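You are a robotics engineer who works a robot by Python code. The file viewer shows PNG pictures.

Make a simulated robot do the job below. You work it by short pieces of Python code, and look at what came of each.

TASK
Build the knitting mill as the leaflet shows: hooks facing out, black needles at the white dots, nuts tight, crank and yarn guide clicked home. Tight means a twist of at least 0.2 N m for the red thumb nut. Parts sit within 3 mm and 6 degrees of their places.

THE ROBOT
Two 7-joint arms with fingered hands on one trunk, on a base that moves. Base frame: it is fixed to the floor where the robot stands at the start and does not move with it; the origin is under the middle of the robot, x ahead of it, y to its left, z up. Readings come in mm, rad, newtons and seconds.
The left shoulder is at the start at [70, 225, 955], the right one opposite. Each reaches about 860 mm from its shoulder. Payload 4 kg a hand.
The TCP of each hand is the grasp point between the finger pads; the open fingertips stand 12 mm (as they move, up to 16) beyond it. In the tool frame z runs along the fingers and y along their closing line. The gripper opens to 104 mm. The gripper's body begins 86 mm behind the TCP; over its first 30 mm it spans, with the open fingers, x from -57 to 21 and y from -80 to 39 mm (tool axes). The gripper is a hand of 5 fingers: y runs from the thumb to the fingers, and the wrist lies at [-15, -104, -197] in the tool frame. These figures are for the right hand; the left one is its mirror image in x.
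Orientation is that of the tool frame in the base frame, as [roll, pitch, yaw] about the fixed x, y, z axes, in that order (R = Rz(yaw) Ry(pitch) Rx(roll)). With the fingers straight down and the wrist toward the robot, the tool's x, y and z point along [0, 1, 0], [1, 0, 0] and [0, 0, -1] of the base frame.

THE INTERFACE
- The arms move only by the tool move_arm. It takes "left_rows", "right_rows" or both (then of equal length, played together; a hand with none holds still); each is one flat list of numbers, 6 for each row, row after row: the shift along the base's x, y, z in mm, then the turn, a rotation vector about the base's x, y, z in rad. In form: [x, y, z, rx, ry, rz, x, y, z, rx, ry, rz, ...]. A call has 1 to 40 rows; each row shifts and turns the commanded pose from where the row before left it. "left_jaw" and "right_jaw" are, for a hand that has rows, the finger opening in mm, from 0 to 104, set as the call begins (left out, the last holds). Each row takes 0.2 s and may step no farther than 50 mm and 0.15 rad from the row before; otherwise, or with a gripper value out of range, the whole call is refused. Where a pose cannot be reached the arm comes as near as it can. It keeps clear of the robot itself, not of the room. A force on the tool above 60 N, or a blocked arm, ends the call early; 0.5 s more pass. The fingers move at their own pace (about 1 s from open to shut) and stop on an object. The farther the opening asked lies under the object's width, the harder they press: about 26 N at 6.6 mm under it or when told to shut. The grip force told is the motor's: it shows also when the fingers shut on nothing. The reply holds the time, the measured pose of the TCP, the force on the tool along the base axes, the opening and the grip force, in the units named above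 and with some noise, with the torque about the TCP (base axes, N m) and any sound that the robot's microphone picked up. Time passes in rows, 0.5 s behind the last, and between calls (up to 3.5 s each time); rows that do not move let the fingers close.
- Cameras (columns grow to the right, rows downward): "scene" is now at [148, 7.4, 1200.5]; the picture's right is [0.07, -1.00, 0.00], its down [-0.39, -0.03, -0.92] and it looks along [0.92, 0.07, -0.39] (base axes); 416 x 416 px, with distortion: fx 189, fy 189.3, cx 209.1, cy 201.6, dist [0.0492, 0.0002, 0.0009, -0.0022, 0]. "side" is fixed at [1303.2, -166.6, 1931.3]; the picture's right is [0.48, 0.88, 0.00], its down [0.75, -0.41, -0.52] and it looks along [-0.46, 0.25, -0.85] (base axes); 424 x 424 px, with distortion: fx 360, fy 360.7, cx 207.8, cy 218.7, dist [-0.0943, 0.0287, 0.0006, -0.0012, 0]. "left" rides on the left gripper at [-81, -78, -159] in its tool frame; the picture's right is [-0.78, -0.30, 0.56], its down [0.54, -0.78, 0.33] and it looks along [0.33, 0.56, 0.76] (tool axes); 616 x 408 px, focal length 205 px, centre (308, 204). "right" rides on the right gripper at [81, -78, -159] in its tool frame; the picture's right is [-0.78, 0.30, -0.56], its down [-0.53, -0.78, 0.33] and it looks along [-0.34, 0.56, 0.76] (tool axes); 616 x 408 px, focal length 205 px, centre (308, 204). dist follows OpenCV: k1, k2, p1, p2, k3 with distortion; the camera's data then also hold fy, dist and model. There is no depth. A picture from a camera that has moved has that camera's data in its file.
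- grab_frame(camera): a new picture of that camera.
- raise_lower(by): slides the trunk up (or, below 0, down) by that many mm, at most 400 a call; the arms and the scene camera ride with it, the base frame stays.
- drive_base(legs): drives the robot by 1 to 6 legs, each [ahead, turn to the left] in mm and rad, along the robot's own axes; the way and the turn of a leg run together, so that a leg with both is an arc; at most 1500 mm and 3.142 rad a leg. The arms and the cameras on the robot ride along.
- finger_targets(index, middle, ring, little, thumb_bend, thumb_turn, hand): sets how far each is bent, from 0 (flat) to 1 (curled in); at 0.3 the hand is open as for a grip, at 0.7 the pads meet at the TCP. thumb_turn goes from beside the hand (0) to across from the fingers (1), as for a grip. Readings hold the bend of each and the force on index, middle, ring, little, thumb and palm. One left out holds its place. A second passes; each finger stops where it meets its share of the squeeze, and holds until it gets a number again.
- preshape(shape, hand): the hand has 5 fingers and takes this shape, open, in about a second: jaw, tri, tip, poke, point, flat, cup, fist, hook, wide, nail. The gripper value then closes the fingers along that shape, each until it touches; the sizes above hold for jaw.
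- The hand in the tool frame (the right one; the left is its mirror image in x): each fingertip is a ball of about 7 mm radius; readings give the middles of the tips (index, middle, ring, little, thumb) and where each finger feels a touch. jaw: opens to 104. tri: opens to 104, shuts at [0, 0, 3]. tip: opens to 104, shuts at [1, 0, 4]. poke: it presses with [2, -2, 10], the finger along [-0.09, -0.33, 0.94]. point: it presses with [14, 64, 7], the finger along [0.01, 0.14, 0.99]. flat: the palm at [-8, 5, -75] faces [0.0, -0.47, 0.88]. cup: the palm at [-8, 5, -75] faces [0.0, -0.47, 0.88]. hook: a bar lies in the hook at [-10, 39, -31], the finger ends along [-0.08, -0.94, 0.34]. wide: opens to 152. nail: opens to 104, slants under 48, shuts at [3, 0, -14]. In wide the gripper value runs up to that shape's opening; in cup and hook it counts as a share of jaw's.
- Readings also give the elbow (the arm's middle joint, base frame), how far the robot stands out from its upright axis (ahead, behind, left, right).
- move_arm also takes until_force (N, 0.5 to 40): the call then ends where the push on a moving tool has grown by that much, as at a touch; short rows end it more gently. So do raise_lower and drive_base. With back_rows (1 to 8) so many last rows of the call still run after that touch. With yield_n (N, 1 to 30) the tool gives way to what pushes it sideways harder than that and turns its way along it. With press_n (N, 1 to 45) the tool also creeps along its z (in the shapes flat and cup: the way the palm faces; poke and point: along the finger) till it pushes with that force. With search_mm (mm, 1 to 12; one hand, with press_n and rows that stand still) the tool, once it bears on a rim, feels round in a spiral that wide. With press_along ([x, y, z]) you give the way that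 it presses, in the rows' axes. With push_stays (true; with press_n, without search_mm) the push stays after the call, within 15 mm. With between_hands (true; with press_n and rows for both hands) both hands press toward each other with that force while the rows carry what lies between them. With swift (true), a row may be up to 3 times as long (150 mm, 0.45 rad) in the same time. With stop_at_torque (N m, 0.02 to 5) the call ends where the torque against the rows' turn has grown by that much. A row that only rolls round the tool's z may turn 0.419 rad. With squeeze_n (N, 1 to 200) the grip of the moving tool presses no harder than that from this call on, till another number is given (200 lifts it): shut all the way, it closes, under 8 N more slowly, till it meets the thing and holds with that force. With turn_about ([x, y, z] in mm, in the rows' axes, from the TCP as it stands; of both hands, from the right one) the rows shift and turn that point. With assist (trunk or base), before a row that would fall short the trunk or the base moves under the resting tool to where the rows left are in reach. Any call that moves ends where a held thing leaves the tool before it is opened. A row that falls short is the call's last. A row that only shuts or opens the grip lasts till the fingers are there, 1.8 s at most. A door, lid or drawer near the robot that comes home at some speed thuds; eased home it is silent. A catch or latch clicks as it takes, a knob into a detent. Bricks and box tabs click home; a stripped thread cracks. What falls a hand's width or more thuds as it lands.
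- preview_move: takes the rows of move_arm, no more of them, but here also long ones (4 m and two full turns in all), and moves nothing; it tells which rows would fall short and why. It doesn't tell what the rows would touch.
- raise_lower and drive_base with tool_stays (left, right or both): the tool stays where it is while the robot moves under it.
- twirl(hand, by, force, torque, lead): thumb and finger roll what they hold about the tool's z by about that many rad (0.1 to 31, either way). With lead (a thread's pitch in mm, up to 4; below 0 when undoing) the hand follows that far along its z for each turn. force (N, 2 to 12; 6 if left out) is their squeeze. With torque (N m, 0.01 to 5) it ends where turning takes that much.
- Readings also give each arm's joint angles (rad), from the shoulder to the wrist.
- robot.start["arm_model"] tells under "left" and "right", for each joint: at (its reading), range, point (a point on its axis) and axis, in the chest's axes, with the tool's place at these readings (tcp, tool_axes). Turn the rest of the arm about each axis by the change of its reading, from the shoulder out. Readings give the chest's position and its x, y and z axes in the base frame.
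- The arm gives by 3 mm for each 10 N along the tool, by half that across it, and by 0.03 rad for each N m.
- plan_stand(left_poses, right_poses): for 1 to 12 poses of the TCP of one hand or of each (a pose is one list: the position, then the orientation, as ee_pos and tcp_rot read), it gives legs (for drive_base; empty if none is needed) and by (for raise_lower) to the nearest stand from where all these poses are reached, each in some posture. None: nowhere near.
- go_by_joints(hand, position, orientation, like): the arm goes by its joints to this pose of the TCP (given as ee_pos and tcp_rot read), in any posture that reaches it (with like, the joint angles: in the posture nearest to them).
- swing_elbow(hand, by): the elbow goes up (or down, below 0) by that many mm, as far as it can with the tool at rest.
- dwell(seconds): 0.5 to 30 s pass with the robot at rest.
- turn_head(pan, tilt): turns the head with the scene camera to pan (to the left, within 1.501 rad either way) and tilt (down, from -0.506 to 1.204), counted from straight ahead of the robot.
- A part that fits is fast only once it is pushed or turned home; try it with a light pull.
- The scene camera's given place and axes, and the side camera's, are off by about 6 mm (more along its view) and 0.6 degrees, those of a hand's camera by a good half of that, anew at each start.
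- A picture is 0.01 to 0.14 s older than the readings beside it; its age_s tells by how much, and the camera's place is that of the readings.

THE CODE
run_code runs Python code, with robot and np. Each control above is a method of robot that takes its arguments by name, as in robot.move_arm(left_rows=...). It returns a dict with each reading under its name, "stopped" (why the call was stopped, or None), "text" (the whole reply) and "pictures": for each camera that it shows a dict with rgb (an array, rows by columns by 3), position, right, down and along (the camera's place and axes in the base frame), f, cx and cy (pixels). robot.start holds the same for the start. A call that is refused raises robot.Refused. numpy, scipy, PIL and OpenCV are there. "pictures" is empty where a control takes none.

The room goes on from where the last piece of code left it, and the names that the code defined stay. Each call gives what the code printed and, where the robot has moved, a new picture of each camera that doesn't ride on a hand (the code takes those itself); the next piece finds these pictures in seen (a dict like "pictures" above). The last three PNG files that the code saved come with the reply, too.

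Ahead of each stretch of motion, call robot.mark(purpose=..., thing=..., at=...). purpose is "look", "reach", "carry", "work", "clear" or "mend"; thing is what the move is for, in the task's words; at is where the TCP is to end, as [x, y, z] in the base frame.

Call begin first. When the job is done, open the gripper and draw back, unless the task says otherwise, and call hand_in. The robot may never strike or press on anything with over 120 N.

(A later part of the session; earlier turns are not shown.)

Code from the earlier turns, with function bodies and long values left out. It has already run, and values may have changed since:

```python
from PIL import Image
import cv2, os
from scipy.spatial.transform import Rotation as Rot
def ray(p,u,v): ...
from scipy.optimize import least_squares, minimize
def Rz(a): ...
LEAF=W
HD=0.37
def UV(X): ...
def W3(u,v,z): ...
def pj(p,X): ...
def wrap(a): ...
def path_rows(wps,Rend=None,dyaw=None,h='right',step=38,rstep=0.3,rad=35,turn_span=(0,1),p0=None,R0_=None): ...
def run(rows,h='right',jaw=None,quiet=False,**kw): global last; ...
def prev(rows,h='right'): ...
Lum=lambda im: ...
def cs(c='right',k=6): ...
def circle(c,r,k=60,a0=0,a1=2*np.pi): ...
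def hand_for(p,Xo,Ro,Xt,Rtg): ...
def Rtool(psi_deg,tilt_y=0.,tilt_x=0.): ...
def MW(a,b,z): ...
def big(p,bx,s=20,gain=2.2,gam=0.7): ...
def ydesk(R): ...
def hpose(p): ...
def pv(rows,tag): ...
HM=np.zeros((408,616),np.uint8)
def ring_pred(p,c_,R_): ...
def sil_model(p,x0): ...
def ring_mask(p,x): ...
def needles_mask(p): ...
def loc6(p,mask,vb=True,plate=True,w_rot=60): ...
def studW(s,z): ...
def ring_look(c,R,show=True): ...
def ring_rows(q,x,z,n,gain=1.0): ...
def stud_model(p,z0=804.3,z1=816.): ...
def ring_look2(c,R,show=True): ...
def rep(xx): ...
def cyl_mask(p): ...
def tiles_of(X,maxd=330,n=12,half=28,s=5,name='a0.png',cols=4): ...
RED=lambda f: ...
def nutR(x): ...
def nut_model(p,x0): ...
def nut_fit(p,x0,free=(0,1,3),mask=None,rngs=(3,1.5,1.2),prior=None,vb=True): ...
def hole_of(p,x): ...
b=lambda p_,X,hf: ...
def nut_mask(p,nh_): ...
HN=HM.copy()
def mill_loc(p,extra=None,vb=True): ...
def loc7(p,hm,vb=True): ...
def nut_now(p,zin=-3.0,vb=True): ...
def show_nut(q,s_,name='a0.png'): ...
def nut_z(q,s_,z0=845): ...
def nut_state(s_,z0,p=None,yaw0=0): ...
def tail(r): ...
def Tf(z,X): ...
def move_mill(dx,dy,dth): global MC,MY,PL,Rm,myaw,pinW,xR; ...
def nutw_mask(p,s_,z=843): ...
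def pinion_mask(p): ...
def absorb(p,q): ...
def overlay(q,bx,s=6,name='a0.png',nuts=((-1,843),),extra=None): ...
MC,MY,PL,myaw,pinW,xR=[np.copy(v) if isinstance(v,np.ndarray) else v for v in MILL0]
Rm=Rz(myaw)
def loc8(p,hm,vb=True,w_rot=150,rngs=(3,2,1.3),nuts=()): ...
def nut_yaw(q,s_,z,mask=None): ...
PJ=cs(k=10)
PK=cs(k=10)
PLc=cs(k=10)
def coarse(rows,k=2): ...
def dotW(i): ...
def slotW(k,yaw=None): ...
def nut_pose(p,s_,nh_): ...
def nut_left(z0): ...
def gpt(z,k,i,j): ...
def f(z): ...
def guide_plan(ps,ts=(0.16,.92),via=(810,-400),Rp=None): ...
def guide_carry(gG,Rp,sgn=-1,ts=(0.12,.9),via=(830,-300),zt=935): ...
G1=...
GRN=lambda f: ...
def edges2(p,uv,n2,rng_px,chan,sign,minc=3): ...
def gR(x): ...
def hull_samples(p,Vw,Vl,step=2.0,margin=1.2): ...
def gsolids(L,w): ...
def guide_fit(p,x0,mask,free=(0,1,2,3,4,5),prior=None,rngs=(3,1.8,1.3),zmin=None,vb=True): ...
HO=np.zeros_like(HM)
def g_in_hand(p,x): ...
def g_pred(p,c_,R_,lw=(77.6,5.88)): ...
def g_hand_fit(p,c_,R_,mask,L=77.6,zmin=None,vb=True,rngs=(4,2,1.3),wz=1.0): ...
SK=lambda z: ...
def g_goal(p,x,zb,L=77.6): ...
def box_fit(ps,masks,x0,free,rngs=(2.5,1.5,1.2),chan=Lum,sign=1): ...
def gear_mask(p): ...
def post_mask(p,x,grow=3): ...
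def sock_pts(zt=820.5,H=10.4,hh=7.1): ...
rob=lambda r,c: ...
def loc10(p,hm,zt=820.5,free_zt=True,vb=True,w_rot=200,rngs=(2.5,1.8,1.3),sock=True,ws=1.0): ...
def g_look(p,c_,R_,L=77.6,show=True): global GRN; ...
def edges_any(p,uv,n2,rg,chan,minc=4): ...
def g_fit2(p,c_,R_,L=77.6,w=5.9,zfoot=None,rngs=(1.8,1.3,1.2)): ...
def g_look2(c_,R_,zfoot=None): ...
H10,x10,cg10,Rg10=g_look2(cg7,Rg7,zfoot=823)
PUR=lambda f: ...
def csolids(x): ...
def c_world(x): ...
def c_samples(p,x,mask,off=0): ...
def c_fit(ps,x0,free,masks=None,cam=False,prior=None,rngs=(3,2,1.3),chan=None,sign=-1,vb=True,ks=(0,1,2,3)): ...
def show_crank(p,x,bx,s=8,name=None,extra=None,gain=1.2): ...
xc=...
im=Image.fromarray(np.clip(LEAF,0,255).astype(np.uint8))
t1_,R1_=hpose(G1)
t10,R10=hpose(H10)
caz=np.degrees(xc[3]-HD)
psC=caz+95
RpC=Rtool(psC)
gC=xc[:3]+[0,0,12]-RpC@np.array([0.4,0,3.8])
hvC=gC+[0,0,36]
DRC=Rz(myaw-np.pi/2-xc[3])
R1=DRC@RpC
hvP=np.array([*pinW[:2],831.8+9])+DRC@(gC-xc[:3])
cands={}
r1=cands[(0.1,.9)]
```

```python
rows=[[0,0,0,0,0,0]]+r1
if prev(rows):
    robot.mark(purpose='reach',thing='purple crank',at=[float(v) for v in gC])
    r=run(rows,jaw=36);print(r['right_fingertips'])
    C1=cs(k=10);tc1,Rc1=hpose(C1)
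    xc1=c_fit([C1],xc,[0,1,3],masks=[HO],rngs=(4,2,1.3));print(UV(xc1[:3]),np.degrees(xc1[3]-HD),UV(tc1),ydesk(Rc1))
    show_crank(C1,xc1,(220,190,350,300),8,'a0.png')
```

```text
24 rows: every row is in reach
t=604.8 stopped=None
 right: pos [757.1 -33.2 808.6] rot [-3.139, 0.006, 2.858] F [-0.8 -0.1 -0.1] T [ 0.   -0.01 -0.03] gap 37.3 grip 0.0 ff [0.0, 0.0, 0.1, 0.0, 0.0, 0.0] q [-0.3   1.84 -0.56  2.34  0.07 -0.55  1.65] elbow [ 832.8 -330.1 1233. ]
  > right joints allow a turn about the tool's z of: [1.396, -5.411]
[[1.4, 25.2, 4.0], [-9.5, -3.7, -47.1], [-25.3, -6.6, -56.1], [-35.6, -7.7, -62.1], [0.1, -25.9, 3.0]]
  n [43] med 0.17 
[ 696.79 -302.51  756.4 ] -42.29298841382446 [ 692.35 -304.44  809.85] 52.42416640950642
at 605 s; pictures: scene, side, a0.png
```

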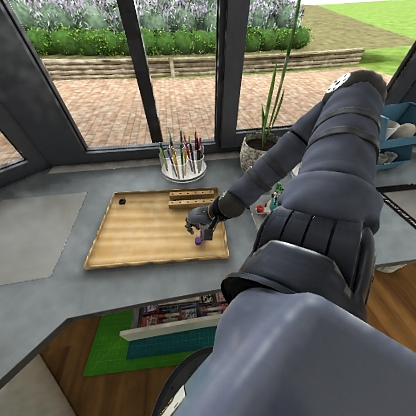

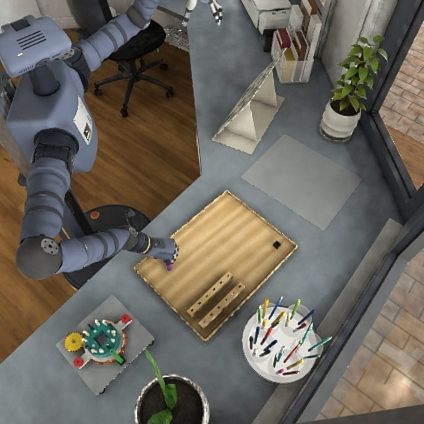

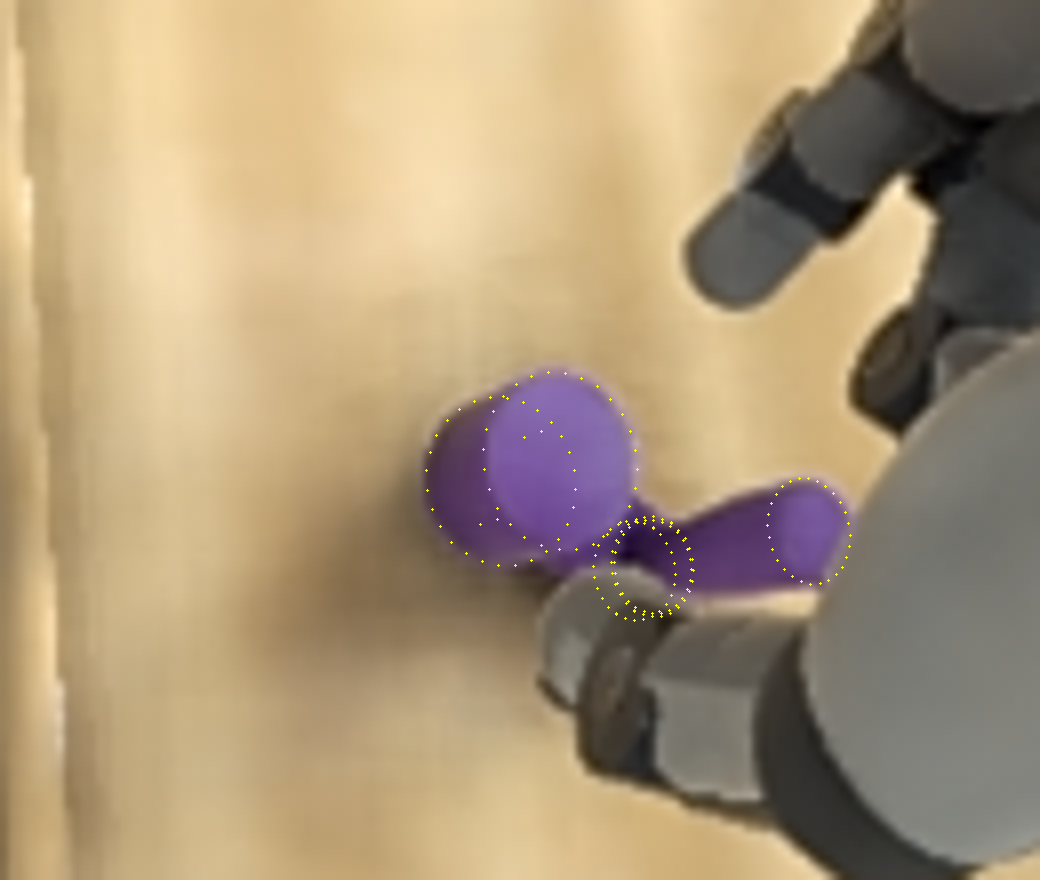

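```python
RpC=Rtool(np.degrees(xc1[3]-HD)+95);gC=xc1[:3]+[0,0,12]-RpC@np.array([0.4,-0.2,3.8])
dn=path_rows([gC+[0,0,22],gC+[0,0,6]],RpC,p0=tc1,R0_=Rc1,step=10,rad=8);print(np.round(dn,2))
if prev(dn+[[0,0,-6,0,0,0]]):
    r=run(dn)
    C2=cs(k=10);tc2,Rc2=hpose(C2)
    xc2=c_fit([C2],xc1,[0,1,3],masks=[HO],rngs=(3,2,1.3));print(UV(xc2[:3]),np.degrees(xc2[3]-HD),'axis in hand',((xc2[:3]+[0,0,12]-tc2)@Rc2).round(2),ydesk(Rc2))
    show_crank(C2,xc2,(250,190,380,300),8,'a0.png')
```

```text
[[ 0.95  0.86 -3.84  0.    0.    0.  ]
 [ 1.8   1.63 -7.72  0.    0.    0.  ]
 [ 0.99  0.89 -7.97  0.    0.    0.  ]
 [ 0.13  0.12 -8.09  0.    0.    0.  ]
 [ 0.    0.   -4.05  0.    0.    0.  ]]
6 rows: every row is in reach
t=606.2 stopped=None
 right: pos [761.9 -30.2 777.8] rot [-3.14, 0.007, 2.856] F [ 0.   0.4 -0.4] T [0.01 0.   0.03] gap 37.3 grip 0.0 ff [0.0, 0.0, 0.0, 0.0, 0.0, 0.0] q [-0.42  1.72 -0.45  2.27  0.09 -0.56  1.53] elbow [ 837.9 -338.6 1187.7]
  > right joints allow a turn about the tool's z of: [1.396, -2.793]
  n [32] med 0.22 
[ 697.05 -302.85  756.4 ] -46.63189808360595 axis in hand [ 0.53 -0.99 10.64] 52.378137215475846
at 606 s; pictures: scene, side, a0.png
```

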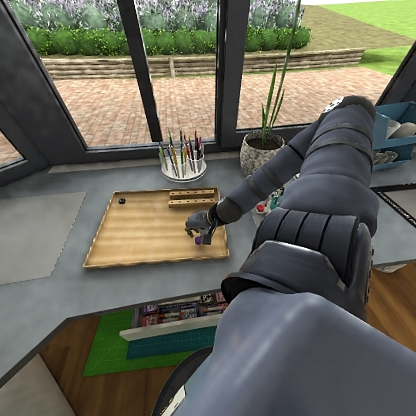

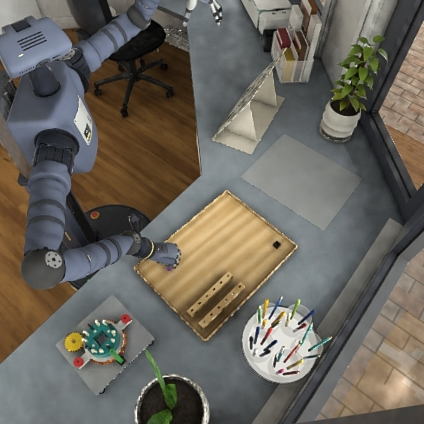

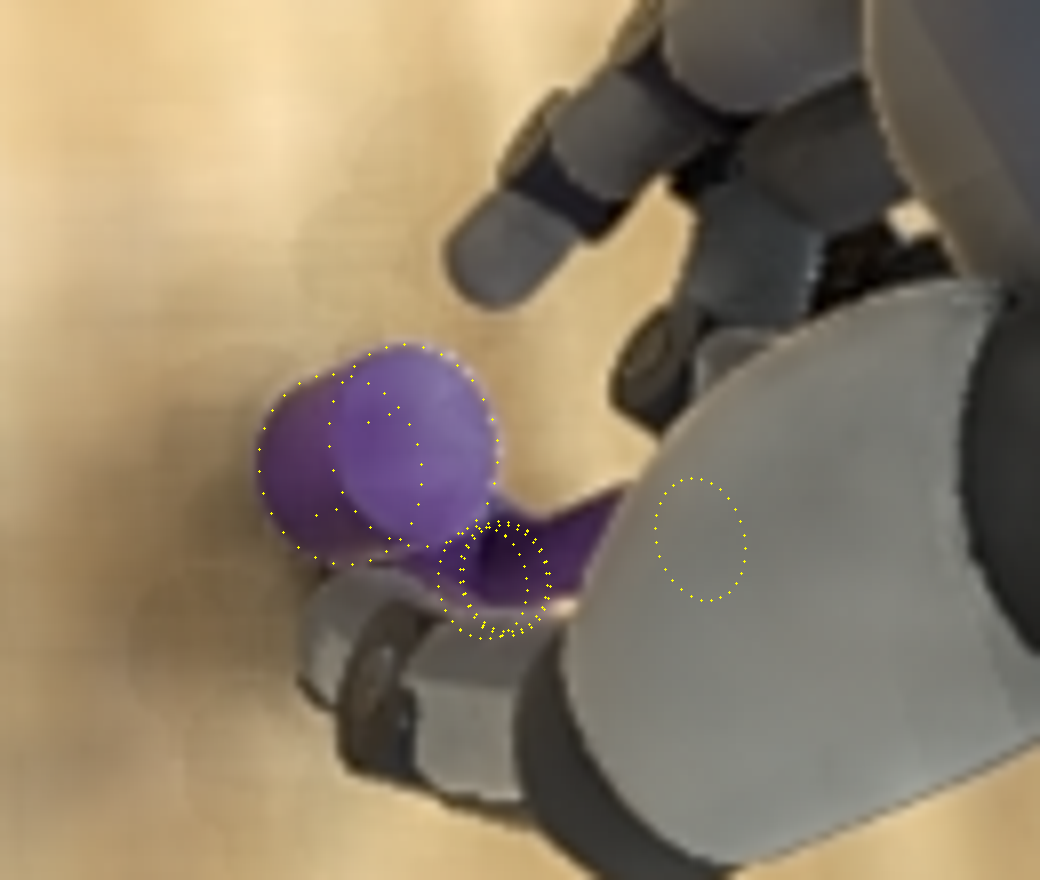

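```python
dv=Rc2@np.array([0.1,-0.7,0]);dv[2]=-2.3
r=run([[*dv,0,0,0]]+[[0,0,-2.1,0,0,0]]*2,until_force=3)
C3=cs(k=10);tc3,Rc3=hpose(C3);xx=xc2.copy();xx[3]=xc1[3]
xc3=c_fit([C3],xx,[0,1],masks=[HO],rngs=(3,2,1.3),ks=(0,));ih=(xc3[:3]+[0,0,12]-tc3)@Rc3;print('axis in hand',ih.round(2))
if not r['stopped'] and abs(ih[0]-.4)<1.3 and abs(ih[1])<2.2:
    r=run([[0,0,0,0,0,0]]*2,jaw=10,squeeze_n=14);print(r['right_fingertips'],r.get('right_touch'))
    C4=cs(k=10);tc4,Rc4=hpose(C4)
    Image.fromarray(np.hstack([show_crank(C3,xc3,(270,205,350,285),8,gain=1.6),show_crank(C4,xc3,(270,205,350,285),8,gain=1.6)])).save('a0.png')
```

```text
t=607.2 stopped=None
 right: pos [760.9 -28.6 771.5] rot [-3.14, 0.005, 2.856] F [ 0.2 -0.7 -0.9] T [-0.02  0.02  0.01] gap 37.3 grip 0.1 ff [0.0, 0.0, 0.1, 0.0, 0.0, 0.0] q [-0.43  1.69 -0.43  2.26  0.1  -0.57  1.5 ] elbow [ 837.5 -344.1 1180.3]
  > right joints allow a turn about the tool's z of: [1.396, -2.443]
  n [26] med 0.16 
axis in hand [-0.4  -0.58  4.12]
t=608.7 stopped=None
 right: pos [761.  -28.6 771.4] rot [-3.14, 0.005, 2.856] F [ 0.8 -0.7 -0.6] T [ 0.02 -0.03 -0.05] gap 22.6 grip 14.8 ff [11.2, 0.0, 0.0, 0.0, 11.2, 0.0] q [-0.43  1.69 -0.43  2.26  0.1  -0.57  1.5 ] elbow [ 837.5 -344.1 1180.3]
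  > left_mean force: [0.17, 0.0, -0.13]
  > right_mean force: [0.01, -0.01, -0.07]
  > right joints allow a turn about the tool's z of: [1.396, -2.443]
[[0.8, 15.8, 2.7], [-9.3, -2.8, -55.1], [-25.0, -7.3, -62.9], [-35.8, -7.5, -68.9], [0.9, -16.2, 1.5]] [[0.0, 12.2, 2.5], None, None, None, [0.8, -12.0, 0.6]]
at 609 s; pictures: scene, side, a0.png
```

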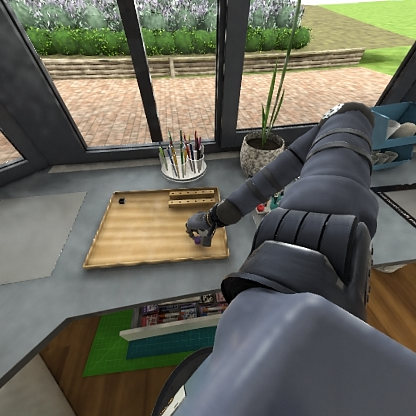

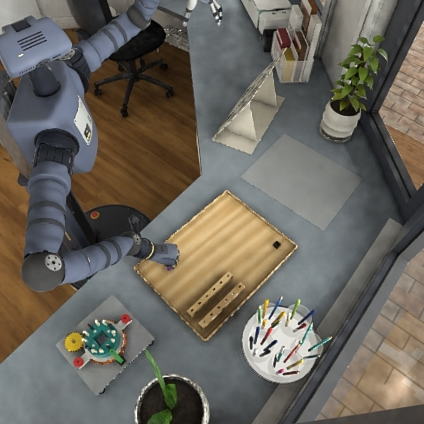

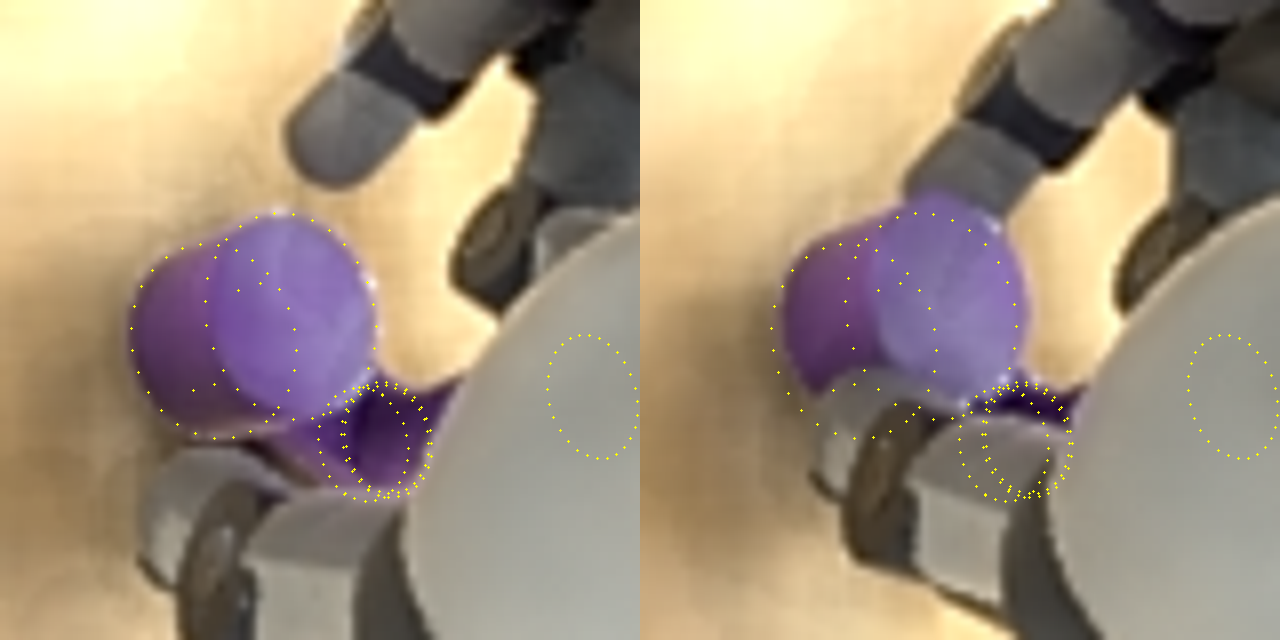

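```python
HC=np.zeros_like(HM);cv2.fillPoly(HC,[(np.array([[160,470],[170,385],[225,355],[290,375],[335,405],[420,420],[470,320],[640,190],[640,640],[300,640],[200,520]])/8+[270,205]).astype(np.int32)],1);HC[:,345:]=1
def c_in_hand(p,x): t,Rt=hpose(p);return (x[:3]-t)@Rt,Rt.T@gR(x)
def c_pred(p,c_,R_): return np.concatenate([g_pred(p,c_,R_)[:6],xc[6:]])
def c_hand_fit(p,c_,R_,y0=0.1,vb=True,rngs=(3,2,1.3),chan=None):
    t,Rt=hpose(p);x0=c_pred(p,c_,R_)
    def pr(y):
        c2,R2=c_in_hand(p,y);g=c2+R2[:,2]*(c2[2]-2.0)
        return np.array([(g[1]-y0)*1.5,(y[3]-x0[3])*5,(y[4]-x0[4])*2,(y[5]-x0[5])*2])
    x=c_fit([p],x0,[0,1,2,3,4,5],masks=[HC],prior=pr,rngs=rngs,chan=chan,vb=vb);c2,R2=c_in_hand(p,x)
    if vb: print('foot in hand',c2.round(2),'axis',(-R2[:,2]*100).round(1),'arm dir',np.degrees(np.arctan2(-R2[1,0],-R2[0,0])).round(1))
    return x,c2,R2
cc3,Rc3_=c_in_hand(C3,xc3);print(cc3,np.degrees(np.arctan2(-Rc3_[1,0],-Rc3_[0,0])))
xc4,cc4,Rc4_=c_hand_fit(C4,cc3+[0,1.5,-1],Rc3_)
show_crank(C4,xc4,(275,210,345,275),14,'a0.png',gain=1.6)
```

```text
[-0.35 -0.59 16.12] 4.6714207461684785
  n [25] med 0.09 
foot in hand [ 1.33 -0.62 11.65] axis [ 3.7 -7.  99.7] arm dir 3.9
at 609 s; pictures: a0.png
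```

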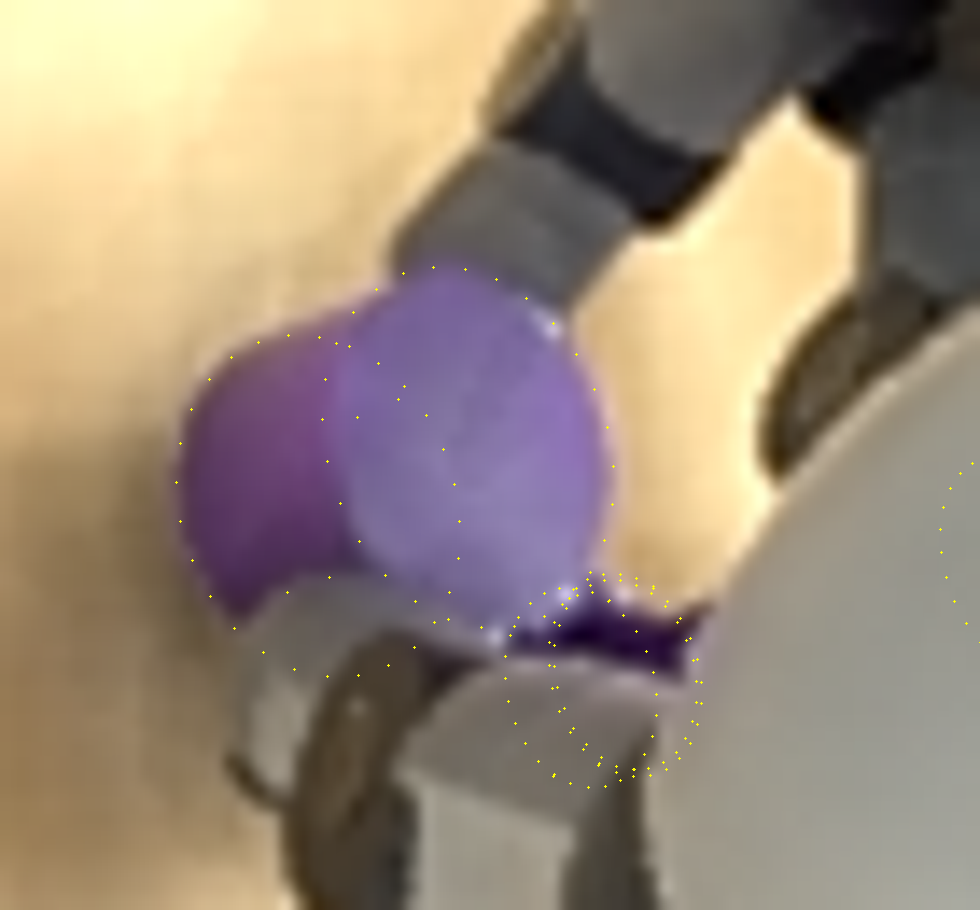

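```python
PN_=lambda z:np.array([*pinW[:2],z])
hvP,R1=hand_for(C4,xc4[:3],gR(xc4),PN_(831.8+9),Rz(myaw-np.pi/2));print(hvP,ydesk(R1),R1[:,2]@Rm)
best=None
for via,zt,ts in (((-60,60),925,(0.4,.85)),((-60,60),925,(0.55,.88)),((-40,60),928,(0.55,.88)),((-40,60),928,(0.65,.88))):
    r2=path_rows([tc4+[0,0,110],MW(*via,zt),[hvP[0],hvP[1],zt],hvP],R1,p0=tc4,R0_=Rc4,rad=25,turn_span=ts)
    if prev(r2+[[0,0,-24,0,0,0]]): best=r2;break
if best:
    robot.mark(purpose='carry',thing='purple crank',at=[float(v) for v in hvP])
    r=run(best);print(r['right_fingertips'],r.get('right_touch'))
    C5=cs(k=12);Image.fromarray(big(C5,(60,40,400,380),3,gain=1.1,gam=.9)).save('a0.png')
    show_crank(C5,c_pred(C5,cc4,Rc4_),(255,205,345,290),11,'a1.png',gain=1.4)
```

```text
[ 888.9  -407.73  852.51] 0.8907057092892244 [ 0.07 -0.03 -1.  ]
18 rows: every row is in reach
t=614.7 stopped=None
 right: pos [ 889.9 -406.9  851.1] rot [3.08, 0.035, 1.963] F [0.3 0.7 0.2] T [ 0.   -0.03 -0.04] gap 22.6 grip 14.1 ff [11.3, 0.1, 0.0, 0.0, 11.1, 0.0] q [ 0.34  2.26 -2.04  2.06  1.92  0.67  0.18] elbow [ 744.5 -413.7 1346.9]
  > right joints allow a turn about the tool's z of: [0.698, -4.363]
[[0.8, 15.8, 2.7], [-9.5, -2.4, -58.0], [-25.4, -3.7, -65.0], [-37.0, -4.3, -69.7], [0.9, -16.2, 1.5]] [[0.0, 12.2, 3.2], None, None, None, [0.9, -11.3, 1.5]]
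at 615 s; pictures: scene, side, a0.png, a1.png
```

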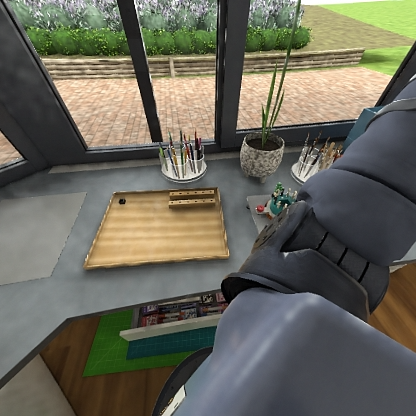

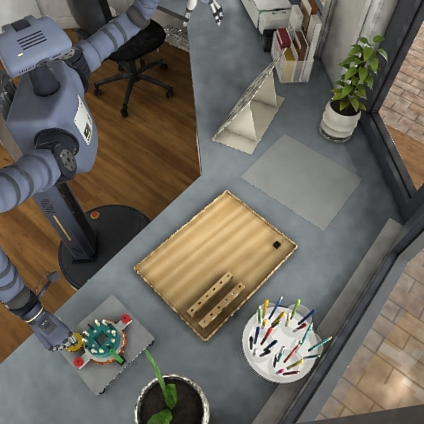

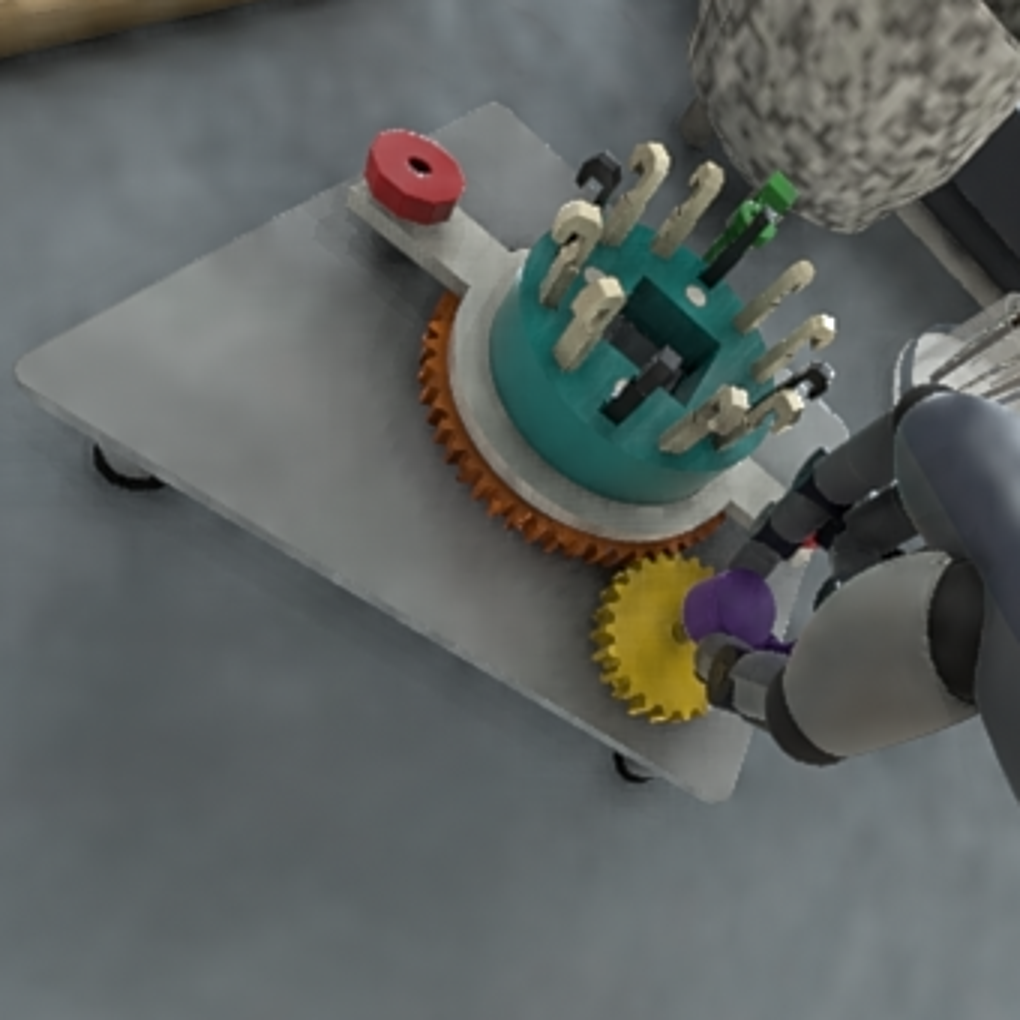

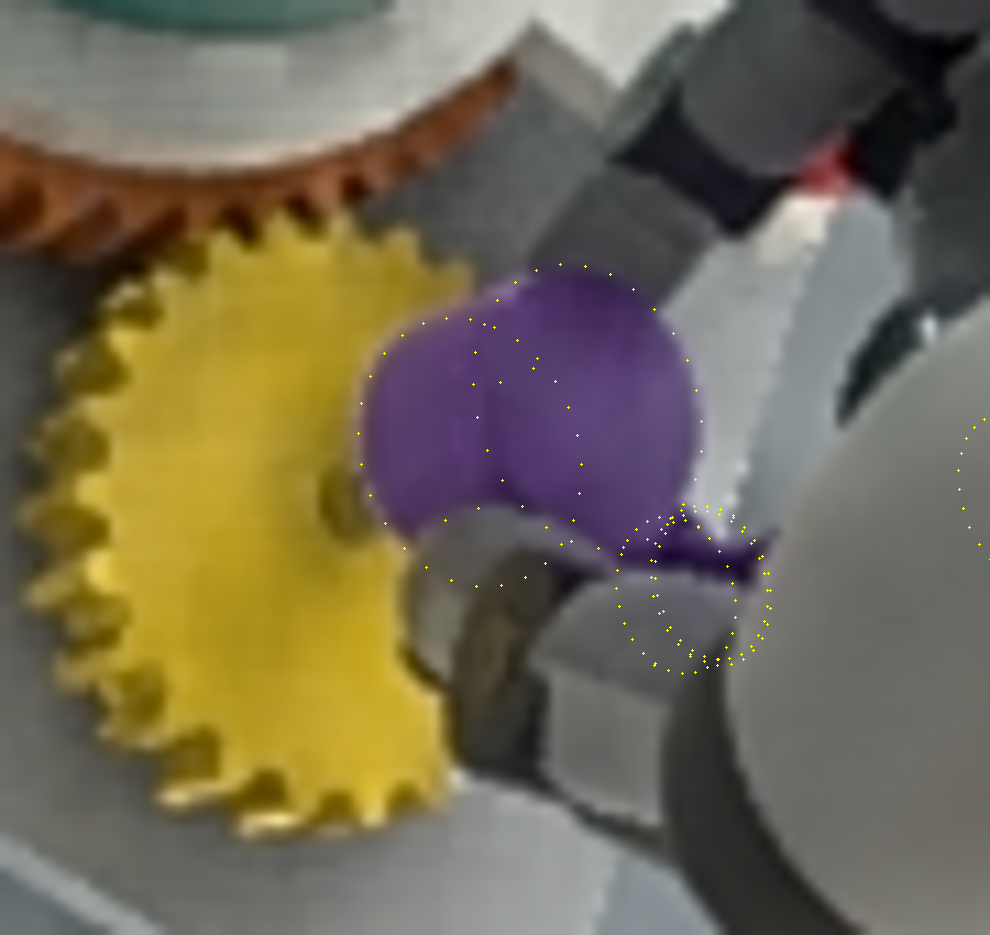

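```python
YEL=lambda f:0.5*(f[...,0]+f[...,1])-f[...,2]
def cyl_fit(ps,masks,x0,free,chan,sign,rngs=(2,1.5,1.2)):
    """upright cylinder: a,b,r,z0,z1"""
    x=np.array(x0,float);free=list(free);Lc=np.vstack([np.column_stack([circle([0,0,0],1,32)[0][:,:2],np.full(32,k)]) for k in(0,1)])
    W=lambda y,L:MW(y[0],y[1],y[3])+L*[y[2],y[2],y[4]-y[3]]
    for rg in rngs:
        D=[]
        for p,m in zip(ps,masks):
            Ls,Ns=hull_samples(p,W(x,Lc),Lc,step=1.5,margin=.7);uv=pj(p,W(x,Ls));ok=np.array([not m[int(round(u[1])),int(round(u[0]))] for u in uv]);Ls,Ns,uv=Ls[ok],Ns[ok],uv[ok]
            E=edges2(p,uv,Ns,rg,chan,sign,4);I=[e[0] for e in E];D.append((p,Ls[I],np.array([e[1] for e in E]),Ns[I]))
        def f(z):
            y=x.copy();y[free]=z;return np.concatenate([np.sum((pj(p,W(y,L))-U)*N,1) for p,L,U,N in D])
        o=least_squares(f,x[free],loss='cauchy',f_scale=.4,x_scale='jac');x[free]=o.x
    print('  n',[len(d[1]) for d in D],'med',np.median(abs(o.fun)).round(2),x.round(2));return x
Z=np.zeros_like(HM);pab=((pinW-MC)@Rm)[:2];print(pab)
VP=[loc9(p_,HN|nutw_mask(p_,-1),nuts=((-1,843),),wd=1.0) for p_ in (PJ,PK,PLc)]
for q_ in VP: cyl_fit([q_],[Z],[*pab,4,816.3,831.3],(0,1,2),YEL,1)
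xp=cyl_fit(VP,[Z]*3,[*pab,4,816.3,831.3],(0,1,2,4),YEL,1)
for q_ in VP: cyl_fit([q_],[gear_mask(q_)],[*pab,28,804.8,816.3],(0,1,2),YEL,-1,rngs=(3,2.5,2.5))
def crank_mask(p,x):
    m=np.zeros((408,616),np.uint8)
    for W in c_world(x): cv2.fillConvexPoly(m,cv2.convexHull(np.round(pj(p,W)).astype(np.int32)),1)
    return cv2.dilate(m,np.ones((3,3),np.uint8))
xg_=np.array([*SK(883.5),myaw+np.pi,0,0,77.6,5.9])
def c_look(p,c_,R_,fit=True):
    x=c_pred(p,c_,R_);hm=HN|crank_mask(p,x)|post_mask(p,xg_);q=loc9(p,hm,nuts=((-1,843),(1,843)),wd=1.0)
    print('left nut',np.round(nut_z(q,1,842.4)[:2],2),'rot',Rot.from_matrix(hpose(q)[1]@hpose(p)[1].T).as_rotvec()*100)
    xw=cyl_fit([q],[gear_mask(q)|hm],[*pab,28,804.8,816.3],(0,1),YEL,-1,rngs=(3,2.5,2.5))
    if fit: x,c_,R_=c_hand_fit(q,c_,R_,y0=0.3)
    x=c_pred(q,c_,R_);print('foot to pin top',((x[:3]-MW(*xp[:2],831.8))@Rm).round(2),'axis',(gR(x)[:,2]@Rm*100).round(1),'arm',np.degrees(wrap(x[3]-myaw+np.pi/2)).round(1))
    show_crank(q,x,(255,205,345,290),11,'a0.png',gain=1.4,extra=np.vstack([circle(MW(*xp[:2],816.3),4,16)[0],circle(MW(*xp[:2],831.8),3,12)[0],circle(MW(*xp[:2],816.3),28.5,60)[0],circle(MW(*xp[:2],804.8),28.5,60)[0]]))
    return q,x,c_,R_
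K5,xc5,cc5,Rc5=c_look(C5,cc4,Rc4_)
```

```text
[-66.9 -66. ]
dots [-0.08, 0.3, -0.43, 0.18, -0.73, 0.28] plate 33 0.08 ring 76 0.11 moved [-0.37 -0.51 -0.96]
dots [0.01, 0.39, -0.29, 0.11, -0.59, 0.43] plate 32 0.11 ring 78 0.19 moved [-1.41  1.12 -0.79]
dots [-0.09, 0.27, -0.4, 0.44] plate 67 0.38 ring 80 0.16 moved [0.27 1.41 1.27]
  n [36] med 0.18 [-66.99 -66.52   3.77 816.3  831.3 ]
  n [38] med 0.17 [-67.01 -66.55   3.64 816.3  831.3 ]
  n [31] med 0.15 [-66.97 -66.1    3.69 816.3  831.3 ]
  n [36, 37, 31] med 0.27 [-67.05 -66.39   3.71 816.3  831.1 ]
  n [86] med 0.68 [-66.02 -66.08  28.65 804.8  816.3 ]
  n [91] med 0.98 [-67.17 -66.13  27.9  804.8  816.3 ]
  n [96] med 0.71 [-67.45 -65.78  28.   804.8  816.3 ]
dots [] plate 31 0.15 ring 64 0.11 moved [ 1.2   0.64 -0.32]
left nut [842.61   0.11] rot [ 0.06  0.51 -0.32]
  n [50] med 0.81 [-66.37 -68.07  28.   804.8  816.3 ]
  n [24] med 0.08 
foot in hand [ 1.69  0.17 12.13] axis [ 7.1 -0.5 99.7] arm dir 3.9
foot to pin top [0.35 1.8  7.74] axis [-5.  -4.2 99.8] arm 0.6
at 615 s; pictures: a0.png
```

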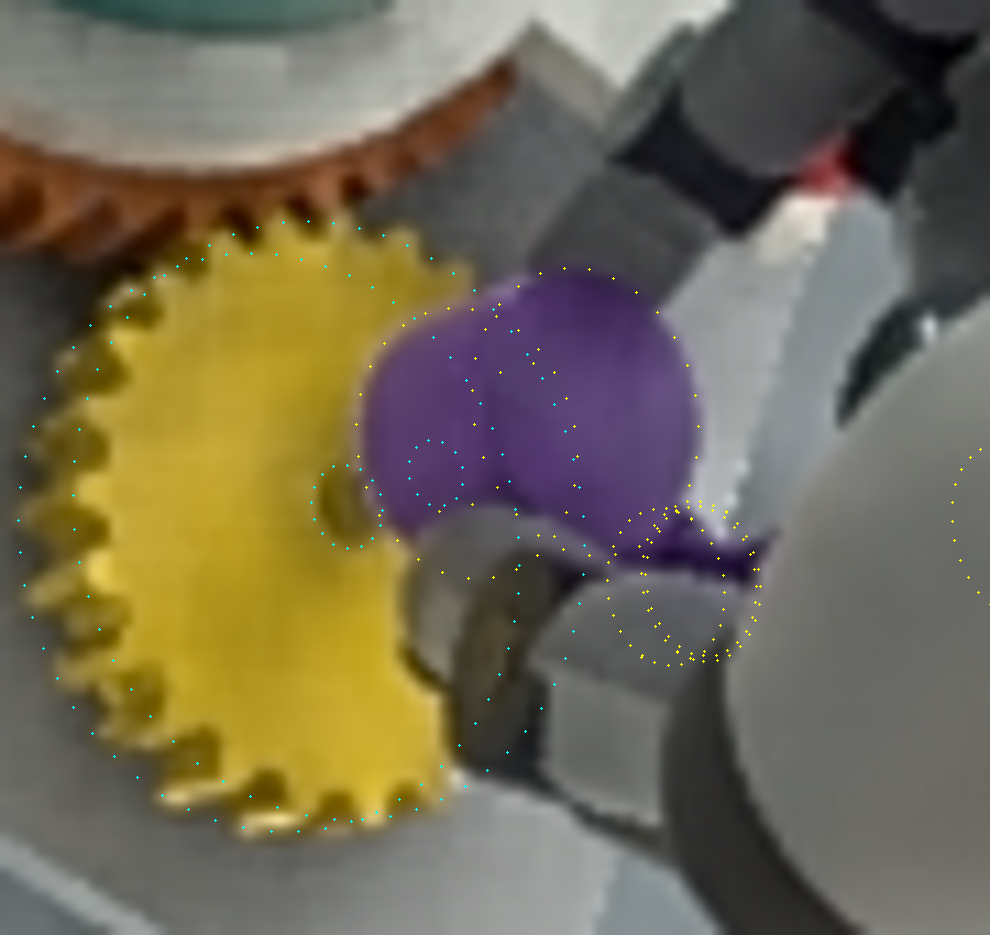

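```python
HC2=HC.copy();cv2.fillPoly(HC2,[(np.array([[500,280],[530,230],[720,200],[720,260],[680,325],[640,295],[560,275]])/11+[255,205]).astype(np.int32)],1)
def hub_fit(p,c_,R_,mask,rh=11.95,hh=17.2,y0=0.3,inner=True,free_tilt=True,free_r=False,wy=1.5):
    t,Rt=hpose(p);x=c_pred(p,c_,R_);x[6]=rh;x[7]=hh;a=np.linspace(0,2*np.pi,48,endpoint=False);N=np.column_stack([np.cos(a),np.sin(a),0*a]);x0=x.copy()
    free=[0,1,2,4,5] if free_tilt else [0,1]
    if free_r: free=free+[6,7]
    for rg in (2,1.4,1.2):
        R=gR(x);v=(p['position']-(x[:3]+x[6]*N@R.T));fr=np.sum(v*(N@R.T),1)/np.linalg.norm(v,axis=1)
        Ls=np.vstack([np.column_stack([N[fr>0.03,:2],np.zeros((fr>0.03).sum())]),np.column_stack([N[:,:2],np.ones(48)])]);kind=np.concatenate([np.zeros((fr>0.03).sum()),np.where(fr>0.03,2,1)])
        W=lambda y,L:y[:3]+(L*[y[6],y[6],y[7]])@gR(y).T
        uv=pj(p,W(x,Ls));tg=pj(p,W(x,Ls+.02*np.column_stack([-Ls[:,1],Ls[:,0],0*Ls[:,0]])))-uv;n2=np.column_stack([-tg[:,1],tg[:,0]]);n2/=np.linalg.norm(n2,axis=1)[:,None]
        n2*=np.sign(np.sum(n2*(pj(p,W(x,Ls*[1.1,1.1,1]))-uv),1))[:,None]
        ok=np.array([not mask[int(round(u[1])),int(round(u[0]))] for u in uv])&((Ls[:,0]<.75))&((kind<2)|inner)
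        Ls,uv,n2,kind=Ls[ok],uv[ok],n2[ok],kind[ok]
        E=[e for e in edges2(p,uv,n2,rg,Lum,1,5) if kind[e[0]]<2]+[e for e in edges2(p,uv,n2,rg,Lum,-1,3) if kind[e[0]]==2]
        I=[e[0] for e in E];U=np.array([e[1] for e in E])
        def f(z,raw=False):
            y=x.copy();y[free]=z;r_=np.sum((pj(p,W(y,Ls[I]))-U)*n2[I],1)
            if raw: return r_
            c2,R2=c_in_hand(p,y);g=c2+R2[:,2]*(c2[2]-2.3)
            return np.concatenate([rob(r_,.3),[(g[1]-y0)*wy*free_tilt,(y[4]-x0[4])*.5,(y[5]-x0[5])*.5]])
        o=least_squares(f,x[free],x_scale='jac');r_=f(o.x,True);x[free]=o.x
    c2,R2=c_in_hand(p,x);print('n',[(kind[I]==k).sum() for k in range(3)],'med',np.median(abs(r_)).round(2),'foot in hand',c2.round(2),'axis',(-R2[:,2]*100).round(1),x[6:8].round(2));return x,c2,R2
xa_,ca,Ra=hub_fit(C3,cc3,Rc3_,HO,free_tilt=False,free_r=True)
_=hub_fit(C2,*c_in_hand(C2,xc2),HO,free_tilt=False,free_r=True)
_=hub_fit(C1,*c_in_hand(C1,xc1),HO,free_tilt=False,free_r=True)
rh_,hh_=xa_[6:8]
_=hub_fit(C4,cc4,Rc4_,HC2,rh_,hh_)
xc5,cc5,Rc5=hub_fit(K5,cc4,Rc4_,HC2,rh_,hh_,inner=False)
print('foot to pin top',((xc5[:3]-MW(*xp[:2],831.8))@Rm).round(2),'axis',(gR(xc5)[:,2]@Rm*100).round(1))
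```

```text
n [np.int64(22), np.int64(14), np.int64(12)] med 0.13 foot in hand [ 0.71 -0.98 16.12] axis [  0.5  -0.  100. ] [11.33 18.73]
n [np.int64(20), np.int64(15), np.int64(15)] med 0.12 foot in hand [ 1.62 -1.33 22.63] axis [  0.5   0.1 100. ] [11.34 18.52]
n [np.int64(18), np.int64(14), np.int64(18)] med 0.1 foot in hand [-1.15  4.   53.45] axis [  0.3   0.1 100. ] [11.4  18.86]
n [np.int64(14), np.int64(3), np.int64(9)] med 0.13 foot in hand [ 1.6   0.35 12.81] axis [ 3.9 -0.1 99.9] [11.33 18.73]
n [np.int64(13), np.int64(5), np.int64(0)] med 0.06 foot in hand [ 2.73 -1.94 11.79] axis [ 18.8 -23.6  95.3] [11.33 18.73]
foot to pin top [-1.85  2.69  7.92] axis [ 19.2 -14.3  97.1]
at 615 s; pictures: none, as the robot has not moved
```

```python
xc[6:8]=[11.6,18.3]
def c_axisR(ax,armdeg=4.5):
    z=-np.array([ax[0],ax[1],1.]);z/=np.linalg.norm(z);x=-np.array([np.cos(np.radians(armdeg)),np.sin(np.radians(armdeg)),0]);x-=z*(x@z);x/=np.linalg.norm(x);return np.column_stack([x,np.cross(z,x),z])
RcH=c_axisR([.055,-.01])
def foot_fit(q,R_,zf=12.6):
    x,c_,_=hub_fit(q,np.array([1.8,.25,zf]),R_,HC2,rh_,hh_,inner=False,free_tilt=False);return x,c_
xc5,cc5=foot_fit(K5,RcH);PINT=MW(*xp[:2],831.8)
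print('foot to pin top',((xc5[:3]-PINT)@Rm).round(2),'axis',(gR(xc5)[:,2]@Rm*100).round(1))
t5,R5=hpose(K5);t6,R6_=hand_for(K5,xc5[:3],gR(xc5),PINT+[0,0,3.2],Rz(myaw-np.pi/2));rv=Rot.from_matrix(R6_@R5.T).as_rotvec();print(t6-t5,rv)
robot.mark(purpose='carry',thing='purple crank',at=[float(v) for v in t6])
r=run([[*((t6-t5)/2),*(rv/2)]]*2)
def c_look2():
    p=cs(k=12);x=c_pred(p,cc5,RcH);hm=HN|crank_mask(p,x)|post_mask(p,xg_);q=loc9(p,hm,nuts=((-1,843),(1,843)),wd=1.0)
    print('left nut',np.round(nut_z(q,1,842.4)[:2],2),'rot',Rot.from_matrix(hpose(q)[1]@hpose(p)[1].T).as_rotvec()*100)
    x,c_=foot_fit(q,RcH);print('foot to pin top',((x[:3]-PINT)@Rm).round(2),'axis',(gR(x)[:,2]@Rm*100).round(1),'arm',np.degrees(wrap(x[3]-myaw+np.pi/2)).round(1))
    show_crank(q,x,(255,205,345,290),11,'a0.png',gain=1.4,extra=np.vstack([circle(MW(*xp[:2],816.3),4,16)[0],circle(MW(*xp[:2],831.8),3,12)[0],circle(MW(*xp[:2],816.3),28.5,60)[0],circle(MW(*xp[:2],804.8),28.5,60)[0]]))
    return q,x
K6,xc6=c_look2()
```

```text
n [np.int64(14), np.int64(4), np.int64(0)] med 0.17 foot in hand [ 1.54  0.34 12.61] axis [ 5.5 -1.  99.8] [11.33 18.73]
foot to pin top [0.55 1.65 7.27] axis [-4.6 -2.6 99.9]
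[ 0.44 -1.25 -4.01] [-0.04  0.04  0.  ]
t=615.6 stopped=None
 right: pos [ 889.1 -409.8  848.6] rot [3.124, 0.058, 1.962] F [ 0.1  0.4 -0.4] T [-0.01  0.   -0.02] gap 22.6 grip 13.7 ff [11.9, 0.0, 0.1, 0.0, 11.8, 0.1] q [ 0.31  2.26 -1.99  2.07  1.95  0.61  0.16] elbow [ 740.4 -405.9 1347.8]
  > right joints allow a turn about the tool's z of: [0.698, -5.236]
dots [] plate 31 0.22 ring 65 0.07 moved [0.47 0.84 1.26]
left nut [842.61   0.15] rot [-0.35  0.63 -0.22]
n [np.int64(13), np.int64(5), np.int64(0)] med 0.07 foot in hand [ 2.34  0.18 12.57] axis [ 5.5 -1.  99.8] [11.33 18.73]
foot to pin top [-1.15  0.31  4.51] axis [ -0.3   0.2 100. ] arm -0.4
at 616 s; pictures: scene, side, a0.png
```

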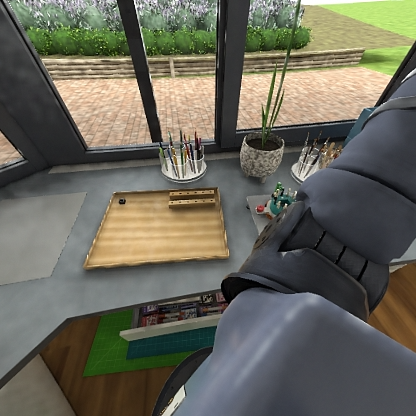

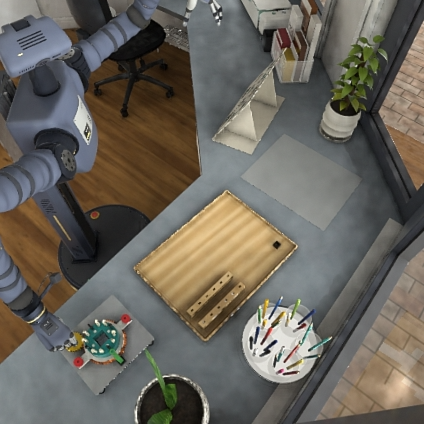

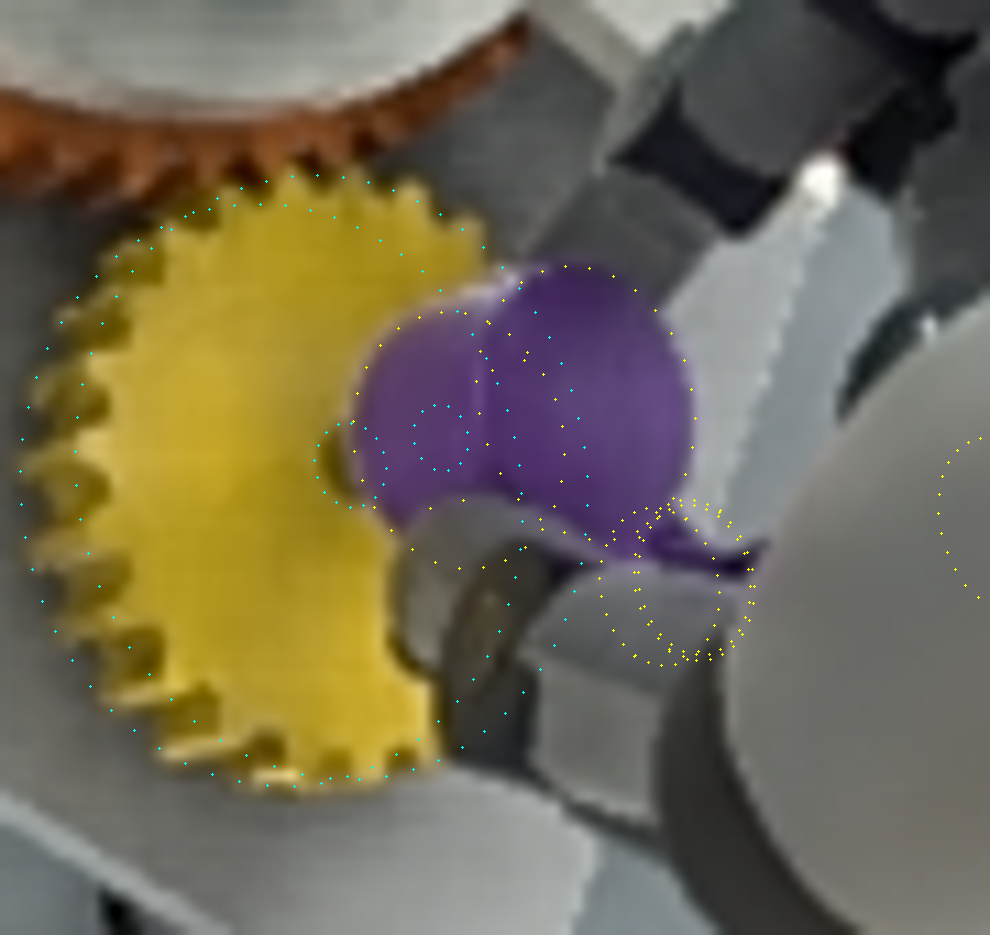

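```python
dv=Rm@np.array([1.15,-0.45,-2.7])
r=run([[*dv,0,0,0]]);print(r['right_fingertips'],r.get('right_touch'))
K7,xc7=c_look2()
```

```text
t=616.3 stopped=None
 right: pos [ 890.2 -410.   844.1] rot [3.124, 0.058, 1.962] F [0.  0.2 0.5] T [ 0.01  0.   -0.04] gap 22.6 grip 14.1 ff [11.7, 0.1, 0.1, 0.1, 11.8, 0.0] q [ 0.31  2.25 -2.    2.06  1.96  0.62  0.15] elbow [ 743.4 -408.2 1341.7]
  > right joints allow a turn about the tool's z of: [0.698, -5.236]
[[0.8, 15.8, 2.7], [-9.5, -2.4, -58.0], [-25.4, -3.7, -65.0], [-37.0, -4.3, -69.7], [1.4, -15.6, 1.5]] [[0.5, 11.3, 3.0], None, None, None, [2.0, -10.8, 1.0]]
dots [] plate 29 0.21 ring 62 0.08 moved [0.65 1.08 0.33]
left nut [842.53   0.04] rot [-0.38  0.6  -0.37]
n [np.int64(11), np.int64(5), np.int64(0)] med 0.07 foot in hand [ 2.65  0.21 12.55] axis [ 5.5 -1.  99.8] [11.33 18.73]
foot to pin top [-0.06  0.63  1.01] axis [ -0.2   0.2 100. ] arm -0.4
at 616 s; pictures: scene, side, a0.png
```

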